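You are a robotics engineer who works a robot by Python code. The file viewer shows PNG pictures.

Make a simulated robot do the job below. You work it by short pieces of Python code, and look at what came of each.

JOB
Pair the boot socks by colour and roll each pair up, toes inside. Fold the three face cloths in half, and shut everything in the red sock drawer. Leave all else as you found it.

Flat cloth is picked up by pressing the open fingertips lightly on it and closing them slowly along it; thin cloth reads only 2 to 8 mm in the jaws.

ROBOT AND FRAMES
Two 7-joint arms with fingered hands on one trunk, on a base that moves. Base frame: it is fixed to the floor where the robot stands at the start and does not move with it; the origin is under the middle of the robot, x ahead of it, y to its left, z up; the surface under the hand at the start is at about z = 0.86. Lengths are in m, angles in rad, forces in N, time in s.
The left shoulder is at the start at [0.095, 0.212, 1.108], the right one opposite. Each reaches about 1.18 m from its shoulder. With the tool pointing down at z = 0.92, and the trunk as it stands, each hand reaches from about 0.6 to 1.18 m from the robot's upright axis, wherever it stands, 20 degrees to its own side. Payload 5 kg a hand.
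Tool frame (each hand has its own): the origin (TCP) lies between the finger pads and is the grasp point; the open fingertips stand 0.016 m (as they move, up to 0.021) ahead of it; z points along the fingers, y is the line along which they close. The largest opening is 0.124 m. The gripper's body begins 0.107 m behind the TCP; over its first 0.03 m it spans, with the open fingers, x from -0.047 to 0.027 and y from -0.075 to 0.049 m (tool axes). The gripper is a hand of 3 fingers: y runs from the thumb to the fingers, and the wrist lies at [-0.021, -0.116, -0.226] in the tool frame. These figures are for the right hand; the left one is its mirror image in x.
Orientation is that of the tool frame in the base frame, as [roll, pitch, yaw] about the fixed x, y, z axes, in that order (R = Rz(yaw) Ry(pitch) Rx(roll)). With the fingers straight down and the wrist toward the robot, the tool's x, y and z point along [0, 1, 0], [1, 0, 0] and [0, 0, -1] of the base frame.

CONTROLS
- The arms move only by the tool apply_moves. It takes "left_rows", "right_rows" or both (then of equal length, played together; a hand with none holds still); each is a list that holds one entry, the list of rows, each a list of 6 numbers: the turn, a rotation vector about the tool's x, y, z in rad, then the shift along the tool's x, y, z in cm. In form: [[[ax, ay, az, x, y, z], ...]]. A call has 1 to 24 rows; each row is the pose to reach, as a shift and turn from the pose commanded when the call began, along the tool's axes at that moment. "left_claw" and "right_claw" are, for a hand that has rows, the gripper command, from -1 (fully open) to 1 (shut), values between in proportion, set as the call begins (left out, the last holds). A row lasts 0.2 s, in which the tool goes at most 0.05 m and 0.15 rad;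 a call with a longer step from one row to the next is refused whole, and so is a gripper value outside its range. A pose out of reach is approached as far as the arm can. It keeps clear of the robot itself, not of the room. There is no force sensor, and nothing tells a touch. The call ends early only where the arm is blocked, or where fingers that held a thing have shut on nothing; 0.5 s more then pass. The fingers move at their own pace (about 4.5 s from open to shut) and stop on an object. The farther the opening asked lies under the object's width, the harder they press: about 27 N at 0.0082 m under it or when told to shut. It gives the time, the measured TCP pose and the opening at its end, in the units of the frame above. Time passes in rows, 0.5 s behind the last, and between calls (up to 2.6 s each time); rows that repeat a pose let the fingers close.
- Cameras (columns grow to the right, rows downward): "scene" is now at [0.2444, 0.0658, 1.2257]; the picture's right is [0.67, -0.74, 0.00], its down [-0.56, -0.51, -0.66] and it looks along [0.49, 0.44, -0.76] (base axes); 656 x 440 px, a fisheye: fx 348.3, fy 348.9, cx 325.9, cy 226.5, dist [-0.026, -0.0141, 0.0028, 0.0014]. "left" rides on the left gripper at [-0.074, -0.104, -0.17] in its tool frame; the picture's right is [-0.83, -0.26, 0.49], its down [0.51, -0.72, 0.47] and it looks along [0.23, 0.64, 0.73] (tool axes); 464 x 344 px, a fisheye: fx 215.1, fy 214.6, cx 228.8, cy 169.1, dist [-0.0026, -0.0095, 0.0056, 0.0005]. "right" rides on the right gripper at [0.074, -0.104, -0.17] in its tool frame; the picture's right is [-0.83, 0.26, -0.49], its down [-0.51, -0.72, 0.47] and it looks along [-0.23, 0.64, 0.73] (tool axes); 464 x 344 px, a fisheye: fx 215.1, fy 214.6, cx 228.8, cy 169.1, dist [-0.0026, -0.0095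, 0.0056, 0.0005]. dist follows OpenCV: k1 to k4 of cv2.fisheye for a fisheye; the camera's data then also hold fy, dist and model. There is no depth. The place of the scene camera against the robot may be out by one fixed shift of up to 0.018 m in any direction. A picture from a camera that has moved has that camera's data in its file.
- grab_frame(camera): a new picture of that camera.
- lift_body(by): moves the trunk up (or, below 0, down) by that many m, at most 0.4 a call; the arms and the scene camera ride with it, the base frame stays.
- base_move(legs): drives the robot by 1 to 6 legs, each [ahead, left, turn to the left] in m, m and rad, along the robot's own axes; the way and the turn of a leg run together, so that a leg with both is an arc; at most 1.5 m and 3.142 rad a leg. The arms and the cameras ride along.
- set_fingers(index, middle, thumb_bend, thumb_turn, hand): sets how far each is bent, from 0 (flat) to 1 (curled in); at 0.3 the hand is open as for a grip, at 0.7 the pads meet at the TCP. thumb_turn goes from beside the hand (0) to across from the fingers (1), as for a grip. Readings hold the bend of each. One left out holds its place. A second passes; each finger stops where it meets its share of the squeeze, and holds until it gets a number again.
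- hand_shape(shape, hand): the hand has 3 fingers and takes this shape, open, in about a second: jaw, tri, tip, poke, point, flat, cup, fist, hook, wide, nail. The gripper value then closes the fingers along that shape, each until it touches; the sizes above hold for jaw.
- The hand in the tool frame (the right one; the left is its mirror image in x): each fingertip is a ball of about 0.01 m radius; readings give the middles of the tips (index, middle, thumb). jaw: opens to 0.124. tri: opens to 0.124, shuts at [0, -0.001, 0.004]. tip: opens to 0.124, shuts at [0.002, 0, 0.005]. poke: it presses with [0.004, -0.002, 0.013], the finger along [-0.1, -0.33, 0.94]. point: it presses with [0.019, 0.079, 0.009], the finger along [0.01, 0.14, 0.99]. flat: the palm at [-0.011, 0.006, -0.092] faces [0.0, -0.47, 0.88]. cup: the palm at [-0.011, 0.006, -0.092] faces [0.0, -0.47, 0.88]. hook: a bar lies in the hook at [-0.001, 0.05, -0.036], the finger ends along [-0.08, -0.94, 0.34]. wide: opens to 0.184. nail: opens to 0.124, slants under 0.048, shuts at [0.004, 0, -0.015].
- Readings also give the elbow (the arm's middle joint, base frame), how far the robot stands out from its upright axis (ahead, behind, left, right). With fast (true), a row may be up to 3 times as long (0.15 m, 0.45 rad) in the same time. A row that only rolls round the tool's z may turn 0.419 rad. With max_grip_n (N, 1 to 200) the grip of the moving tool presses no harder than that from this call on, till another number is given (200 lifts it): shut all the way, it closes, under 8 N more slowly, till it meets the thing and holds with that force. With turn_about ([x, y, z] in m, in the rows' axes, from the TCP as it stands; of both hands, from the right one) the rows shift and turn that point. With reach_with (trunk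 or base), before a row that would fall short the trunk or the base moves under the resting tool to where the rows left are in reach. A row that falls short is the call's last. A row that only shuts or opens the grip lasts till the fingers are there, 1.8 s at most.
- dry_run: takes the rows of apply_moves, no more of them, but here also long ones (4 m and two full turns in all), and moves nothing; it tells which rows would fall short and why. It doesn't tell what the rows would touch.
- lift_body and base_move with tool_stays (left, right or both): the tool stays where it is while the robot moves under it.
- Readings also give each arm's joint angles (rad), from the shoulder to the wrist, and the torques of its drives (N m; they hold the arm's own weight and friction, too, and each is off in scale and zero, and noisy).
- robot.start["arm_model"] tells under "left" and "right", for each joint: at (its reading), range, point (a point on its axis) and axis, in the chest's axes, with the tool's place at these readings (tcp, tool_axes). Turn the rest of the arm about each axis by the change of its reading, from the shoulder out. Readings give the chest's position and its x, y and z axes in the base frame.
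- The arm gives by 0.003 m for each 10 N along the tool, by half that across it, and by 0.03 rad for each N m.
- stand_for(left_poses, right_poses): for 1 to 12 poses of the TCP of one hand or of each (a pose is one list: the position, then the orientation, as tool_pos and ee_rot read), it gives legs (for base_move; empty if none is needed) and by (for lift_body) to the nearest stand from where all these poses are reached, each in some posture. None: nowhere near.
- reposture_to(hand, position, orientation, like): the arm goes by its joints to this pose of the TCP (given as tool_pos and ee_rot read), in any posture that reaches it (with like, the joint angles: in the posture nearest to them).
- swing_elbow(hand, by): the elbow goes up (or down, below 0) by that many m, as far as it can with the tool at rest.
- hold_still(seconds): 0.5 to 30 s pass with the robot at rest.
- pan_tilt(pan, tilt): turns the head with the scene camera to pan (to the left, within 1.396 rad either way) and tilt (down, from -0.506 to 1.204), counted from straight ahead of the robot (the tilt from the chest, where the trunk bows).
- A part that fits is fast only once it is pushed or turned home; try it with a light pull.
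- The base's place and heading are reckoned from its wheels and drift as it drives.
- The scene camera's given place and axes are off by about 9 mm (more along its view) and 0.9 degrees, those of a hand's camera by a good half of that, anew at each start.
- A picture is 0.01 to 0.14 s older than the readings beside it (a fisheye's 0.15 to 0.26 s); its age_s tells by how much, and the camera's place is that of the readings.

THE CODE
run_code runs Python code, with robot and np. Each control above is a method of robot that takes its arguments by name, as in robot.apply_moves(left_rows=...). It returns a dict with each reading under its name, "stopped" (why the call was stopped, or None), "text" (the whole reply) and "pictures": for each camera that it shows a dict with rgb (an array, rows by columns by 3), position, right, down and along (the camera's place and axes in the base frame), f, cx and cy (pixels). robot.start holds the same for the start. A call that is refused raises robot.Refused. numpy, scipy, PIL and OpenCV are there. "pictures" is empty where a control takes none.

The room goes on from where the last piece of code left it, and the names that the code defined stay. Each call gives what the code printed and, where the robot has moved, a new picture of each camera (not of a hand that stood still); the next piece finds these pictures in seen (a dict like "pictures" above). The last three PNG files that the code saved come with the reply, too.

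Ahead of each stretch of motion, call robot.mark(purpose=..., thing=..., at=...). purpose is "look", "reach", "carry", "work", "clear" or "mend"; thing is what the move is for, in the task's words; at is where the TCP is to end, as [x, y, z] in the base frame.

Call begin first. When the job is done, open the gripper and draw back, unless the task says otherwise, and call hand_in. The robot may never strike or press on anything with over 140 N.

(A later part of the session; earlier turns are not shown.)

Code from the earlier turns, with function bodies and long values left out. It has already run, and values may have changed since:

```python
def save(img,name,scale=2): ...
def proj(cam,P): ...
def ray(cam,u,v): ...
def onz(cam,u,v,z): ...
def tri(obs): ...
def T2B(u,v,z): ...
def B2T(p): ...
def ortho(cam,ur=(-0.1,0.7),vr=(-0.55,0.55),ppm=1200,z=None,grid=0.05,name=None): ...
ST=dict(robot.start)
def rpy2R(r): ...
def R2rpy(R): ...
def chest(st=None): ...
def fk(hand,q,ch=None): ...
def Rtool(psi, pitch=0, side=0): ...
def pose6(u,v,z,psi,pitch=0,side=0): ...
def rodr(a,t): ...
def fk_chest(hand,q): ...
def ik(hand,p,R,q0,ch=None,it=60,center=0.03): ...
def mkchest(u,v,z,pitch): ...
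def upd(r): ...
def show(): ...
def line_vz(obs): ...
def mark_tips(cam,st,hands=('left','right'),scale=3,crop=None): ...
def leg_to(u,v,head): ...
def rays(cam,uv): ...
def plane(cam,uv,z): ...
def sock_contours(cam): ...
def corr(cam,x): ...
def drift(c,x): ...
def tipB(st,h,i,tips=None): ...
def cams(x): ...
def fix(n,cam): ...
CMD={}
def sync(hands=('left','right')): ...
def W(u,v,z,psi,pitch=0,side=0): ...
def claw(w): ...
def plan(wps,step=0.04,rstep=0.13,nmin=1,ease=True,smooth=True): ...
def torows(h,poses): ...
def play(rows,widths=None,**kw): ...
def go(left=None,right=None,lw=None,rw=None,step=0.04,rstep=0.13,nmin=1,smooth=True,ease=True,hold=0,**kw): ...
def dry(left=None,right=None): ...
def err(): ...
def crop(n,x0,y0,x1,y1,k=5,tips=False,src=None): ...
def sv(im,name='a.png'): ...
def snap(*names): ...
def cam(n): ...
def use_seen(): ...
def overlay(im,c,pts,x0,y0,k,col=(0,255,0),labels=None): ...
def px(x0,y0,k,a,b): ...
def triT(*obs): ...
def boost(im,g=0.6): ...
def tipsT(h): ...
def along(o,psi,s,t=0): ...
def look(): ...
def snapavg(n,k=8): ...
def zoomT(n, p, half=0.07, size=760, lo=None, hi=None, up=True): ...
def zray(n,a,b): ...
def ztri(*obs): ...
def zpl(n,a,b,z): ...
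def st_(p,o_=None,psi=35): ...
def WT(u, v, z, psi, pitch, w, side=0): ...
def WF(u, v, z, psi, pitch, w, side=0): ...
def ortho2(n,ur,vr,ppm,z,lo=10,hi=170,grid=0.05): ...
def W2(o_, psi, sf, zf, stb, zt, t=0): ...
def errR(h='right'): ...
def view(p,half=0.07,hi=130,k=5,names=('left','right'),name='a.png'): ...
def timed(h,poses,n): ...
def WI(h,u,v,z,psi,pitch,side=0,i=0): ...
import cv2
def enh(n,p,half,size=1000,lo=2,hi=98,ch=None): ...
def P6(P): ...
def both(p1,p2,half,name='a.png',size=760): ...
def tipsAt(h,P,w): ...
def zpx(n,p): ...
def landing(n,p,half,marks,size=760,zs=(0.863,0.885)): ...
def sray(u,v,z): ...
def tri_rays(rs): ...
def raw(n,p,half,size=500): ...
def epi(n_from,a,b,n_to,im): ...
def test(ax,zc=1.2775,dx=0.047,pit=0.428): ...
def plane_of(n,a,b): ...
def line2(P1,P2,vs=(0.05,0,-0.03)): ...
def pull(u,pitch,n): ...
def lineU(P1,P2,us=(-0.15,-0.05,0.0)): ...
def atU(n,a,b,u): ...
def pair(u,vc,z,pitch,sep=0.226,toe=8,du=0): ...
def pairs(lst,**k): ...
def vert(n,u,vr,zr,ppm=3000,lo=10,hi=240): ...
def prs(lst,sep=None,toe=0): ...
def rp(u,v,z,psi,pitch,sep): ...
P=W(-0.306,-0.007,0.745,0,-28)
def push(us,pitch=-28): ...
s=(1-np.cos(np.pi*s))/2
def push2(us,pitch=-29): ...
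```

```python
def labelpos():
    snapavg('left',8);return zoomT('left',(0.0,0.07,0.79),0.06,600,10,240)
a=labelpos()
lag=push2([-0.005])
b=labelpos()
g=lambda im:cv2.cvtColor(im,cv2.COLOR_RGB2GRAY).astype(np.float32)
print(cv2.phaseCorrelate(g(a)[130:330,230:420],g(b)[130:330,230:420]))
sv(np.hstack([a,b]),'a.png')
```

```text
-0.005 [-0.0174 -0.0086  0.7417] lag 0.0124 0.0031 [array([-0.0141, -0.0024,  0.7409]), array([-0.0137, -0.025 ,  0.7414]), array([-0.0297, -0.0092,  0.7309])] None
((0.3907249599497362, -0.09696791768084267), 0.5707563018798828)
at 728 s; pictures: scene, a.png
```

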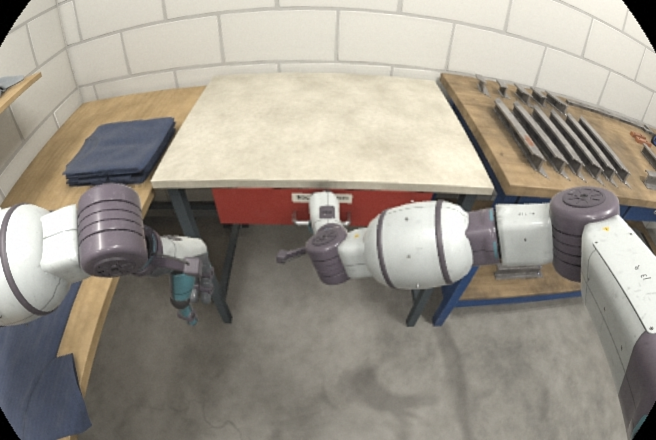

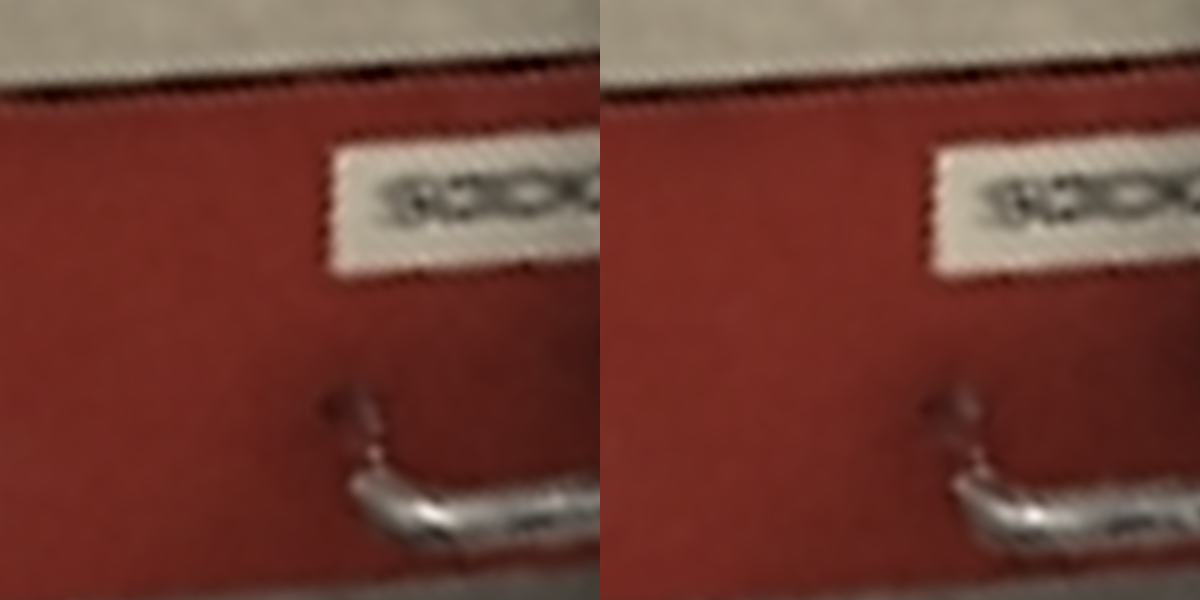

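```python
robot.mark(purpose='clear',thing='red sock drawer handle',at=list(T2B(-0.20,-0.09,0.85)))
P=W(-0.026,-0.0075,0.744,0,-29)
rows=timed('right',[W(-0.016,-0.0075,0.744,0,-29),P,P,W(-0.036,-0.0075,0.763,0,-29),W(-0.052,-0.0075,0.790,0,-29)],[2,3,2,2,2])
play({'right':rows},{'right':0.028})
print(ST['right_grip_width'])
go(right=[W(-0.10,-0.03,0.825,2,-26),W(-0.21,-0.11,0.85,8,-15)],left=[CMD['left'],CMD['left']],rw=0.07,lw=0.07,step=0.025)
show()
c=labelpos()
print(cv2.phaseCorrelate(g(b)[130:330,230:420],g(c)[130:330,230:420]))
sv(np.hstack([b,c]),'a.png')
for n in('left','right','scene'): snapavg(n,6)
sv(cv2.resize(cam('scene')['rgb'],None,fx=2,fy=2,interpolation=cv2.INTER_CUBIC),'b.png')
```

```text
0.0296
left T [-0.3512  0.2046  0.8921] w 0.067 elbow [-0.59  0.63  1.14] q [1.344, 1.145, -1.211, 2.412, 0.866, -1.443, 1.166]
right T [-0.2112 -0.1103  0.8501] w 0.0694 elbow [-0.45 -0.56  1.21] q [1.854, 0.871, -2.007, 2.239, 0.154, -1.164, 1.721]
((-0.062398720195105284, -0.4327553616053734), 0.2824404215812683)
at 733 s; pictures: scene, right, left, a.png, b.png
```

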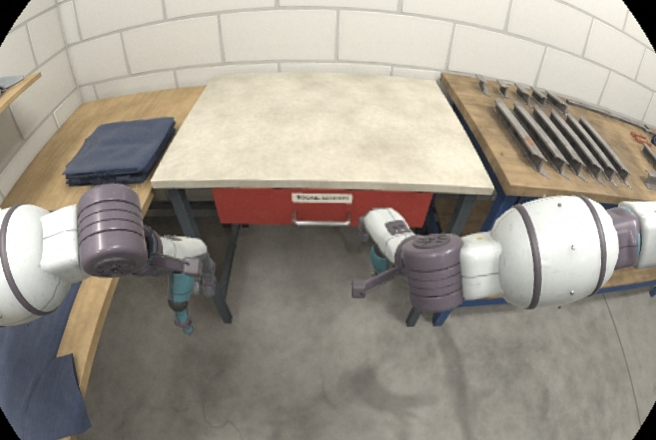

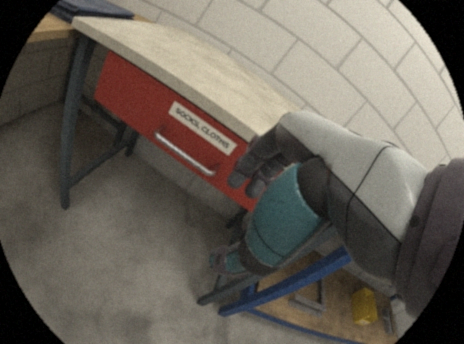

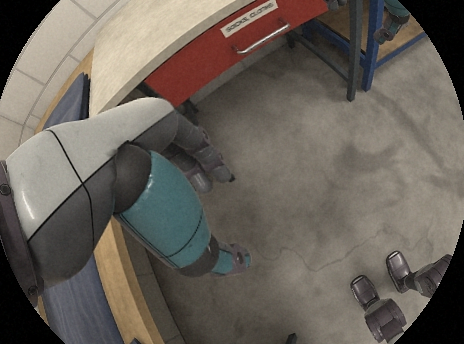

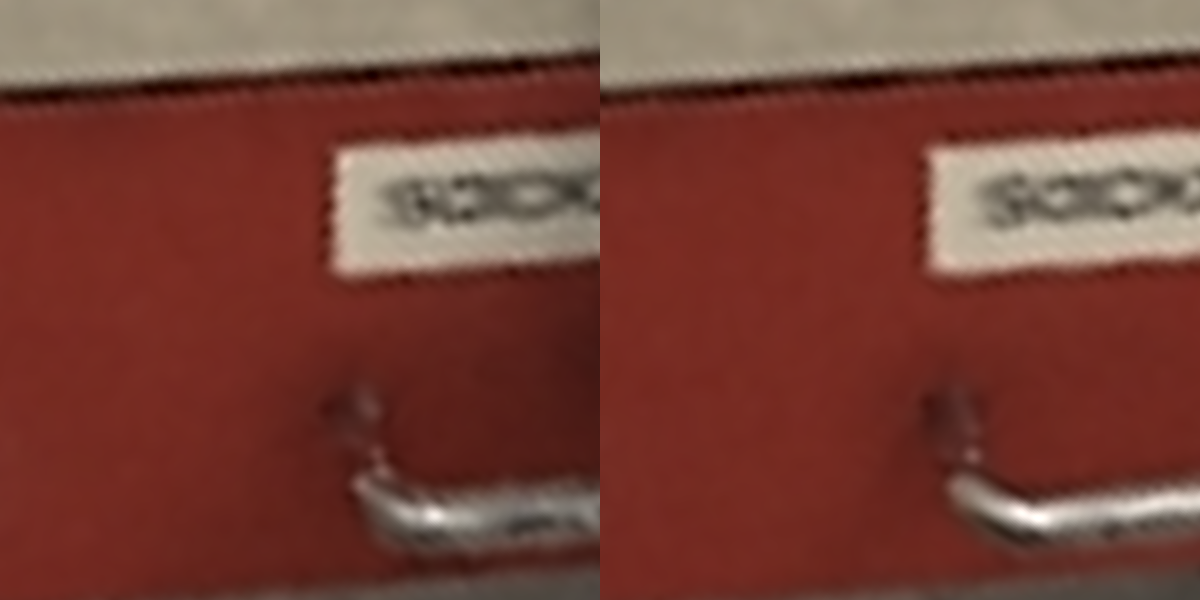

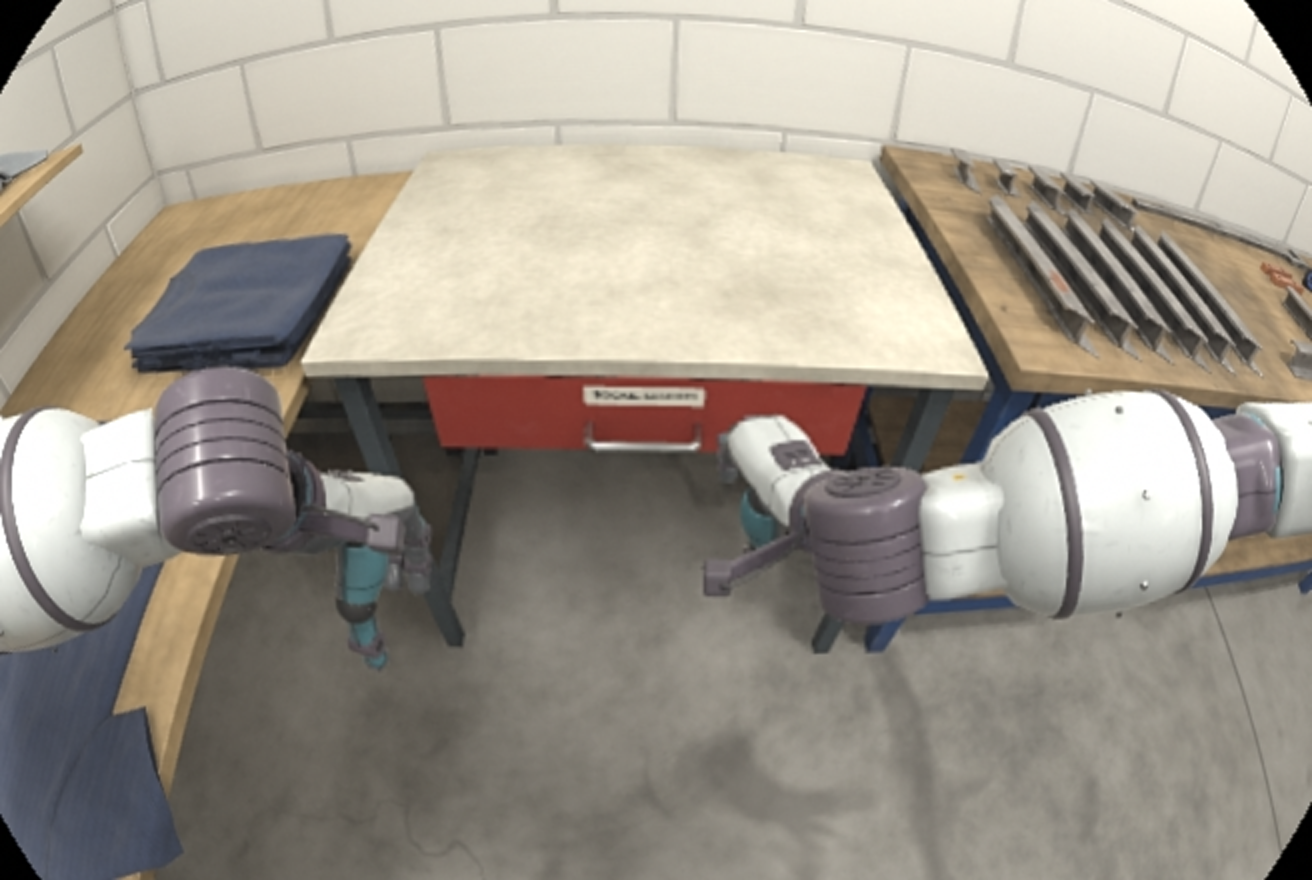

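```python
sp=robot.start['pictures']
sv(cv2.resize(sp['scene']['rgb'],None,fx=2,fy=2,interpolation=cv2.INTER_CUBIC),'a.png')
sv(np.hstack([cv2.resize(sp[n]['rgb'],None,fx=1.6,fy=1.6,interpolation=cv2.INTER_CUBIC) for n in('left','right')]),'b.png')
c0=fix('scene',dict(sp['scene']))
sv(np.hstack([ortho(c0,(-0.9,0.5),(0.35,1.1),700,0.87,0.1),ortho(cam('scene'),(-0.9,0.5),(0.35,1.1),700,0.87,0.1)]),'c.png')
```

```text
at 733 s; pictures: a.png, b.png, c.png
```

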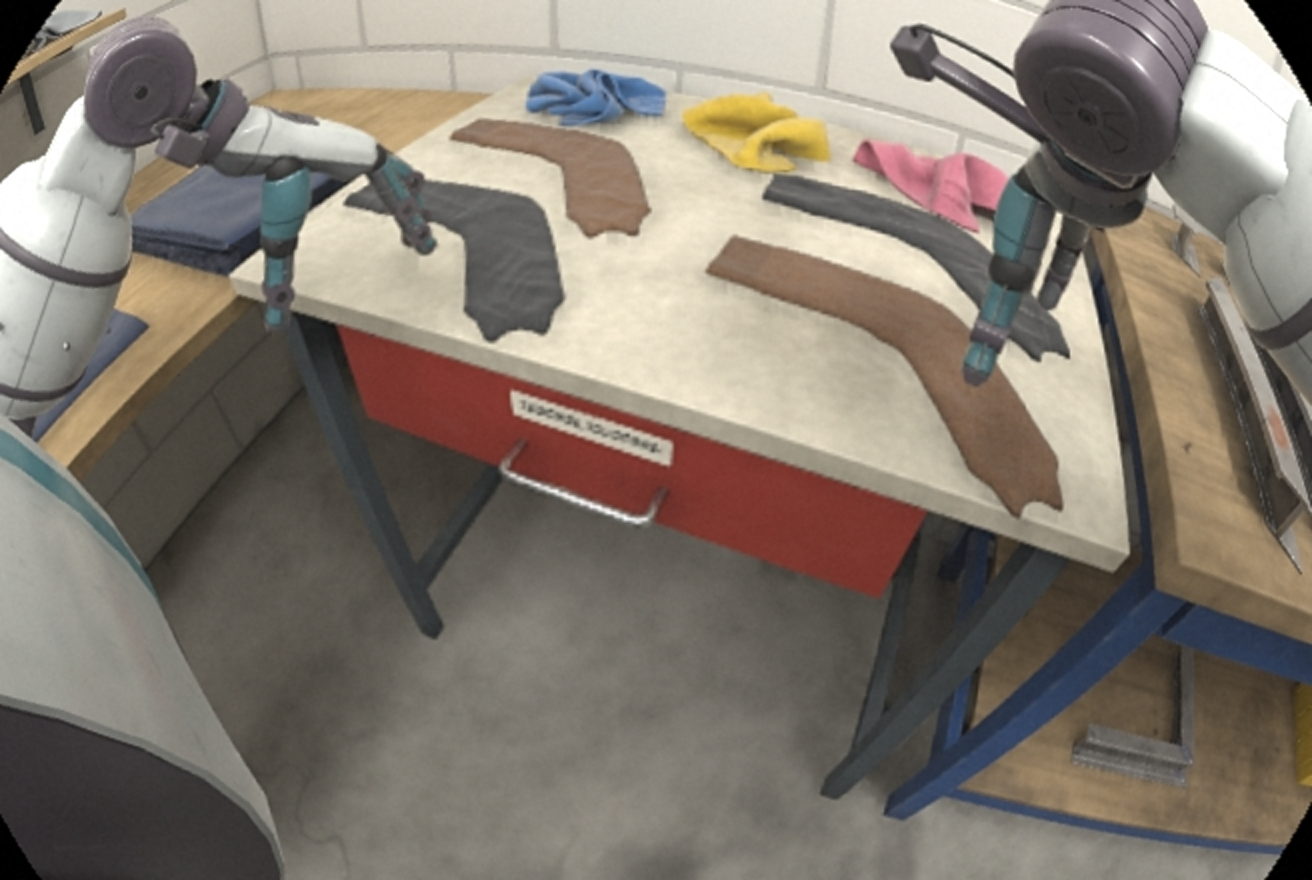

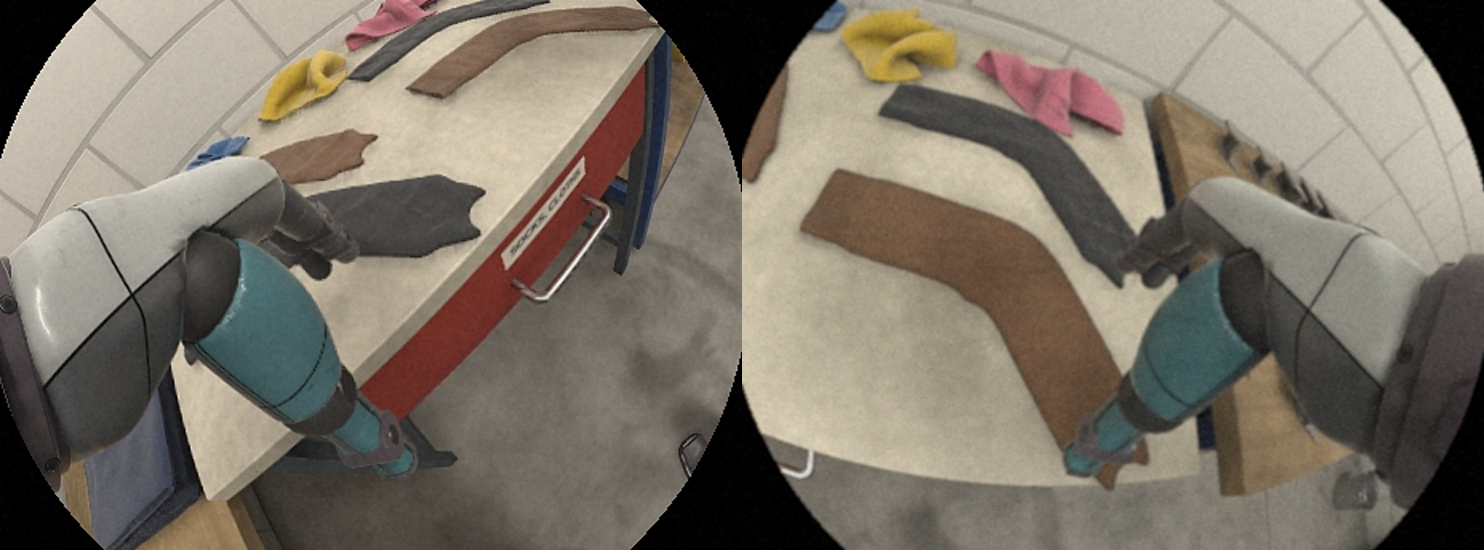

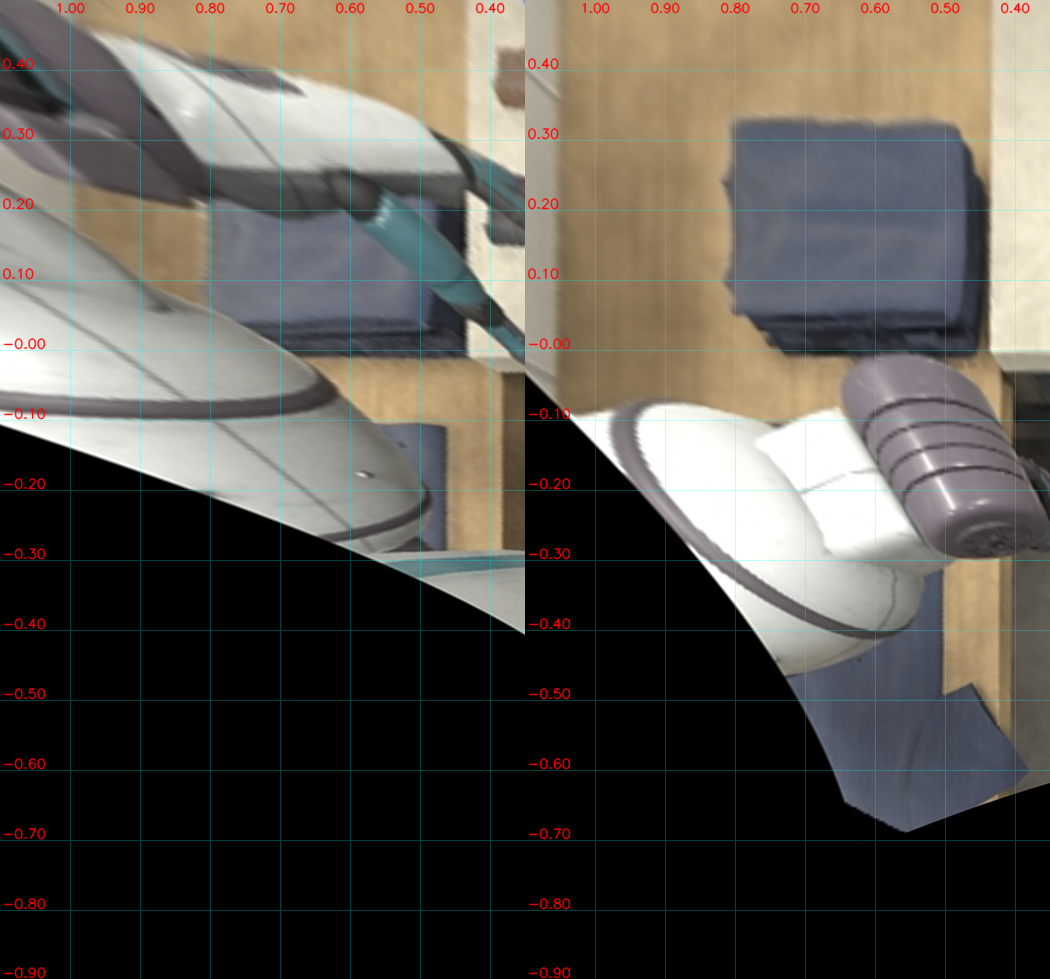

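Request:
hand_in()

```text
Handed in.
```

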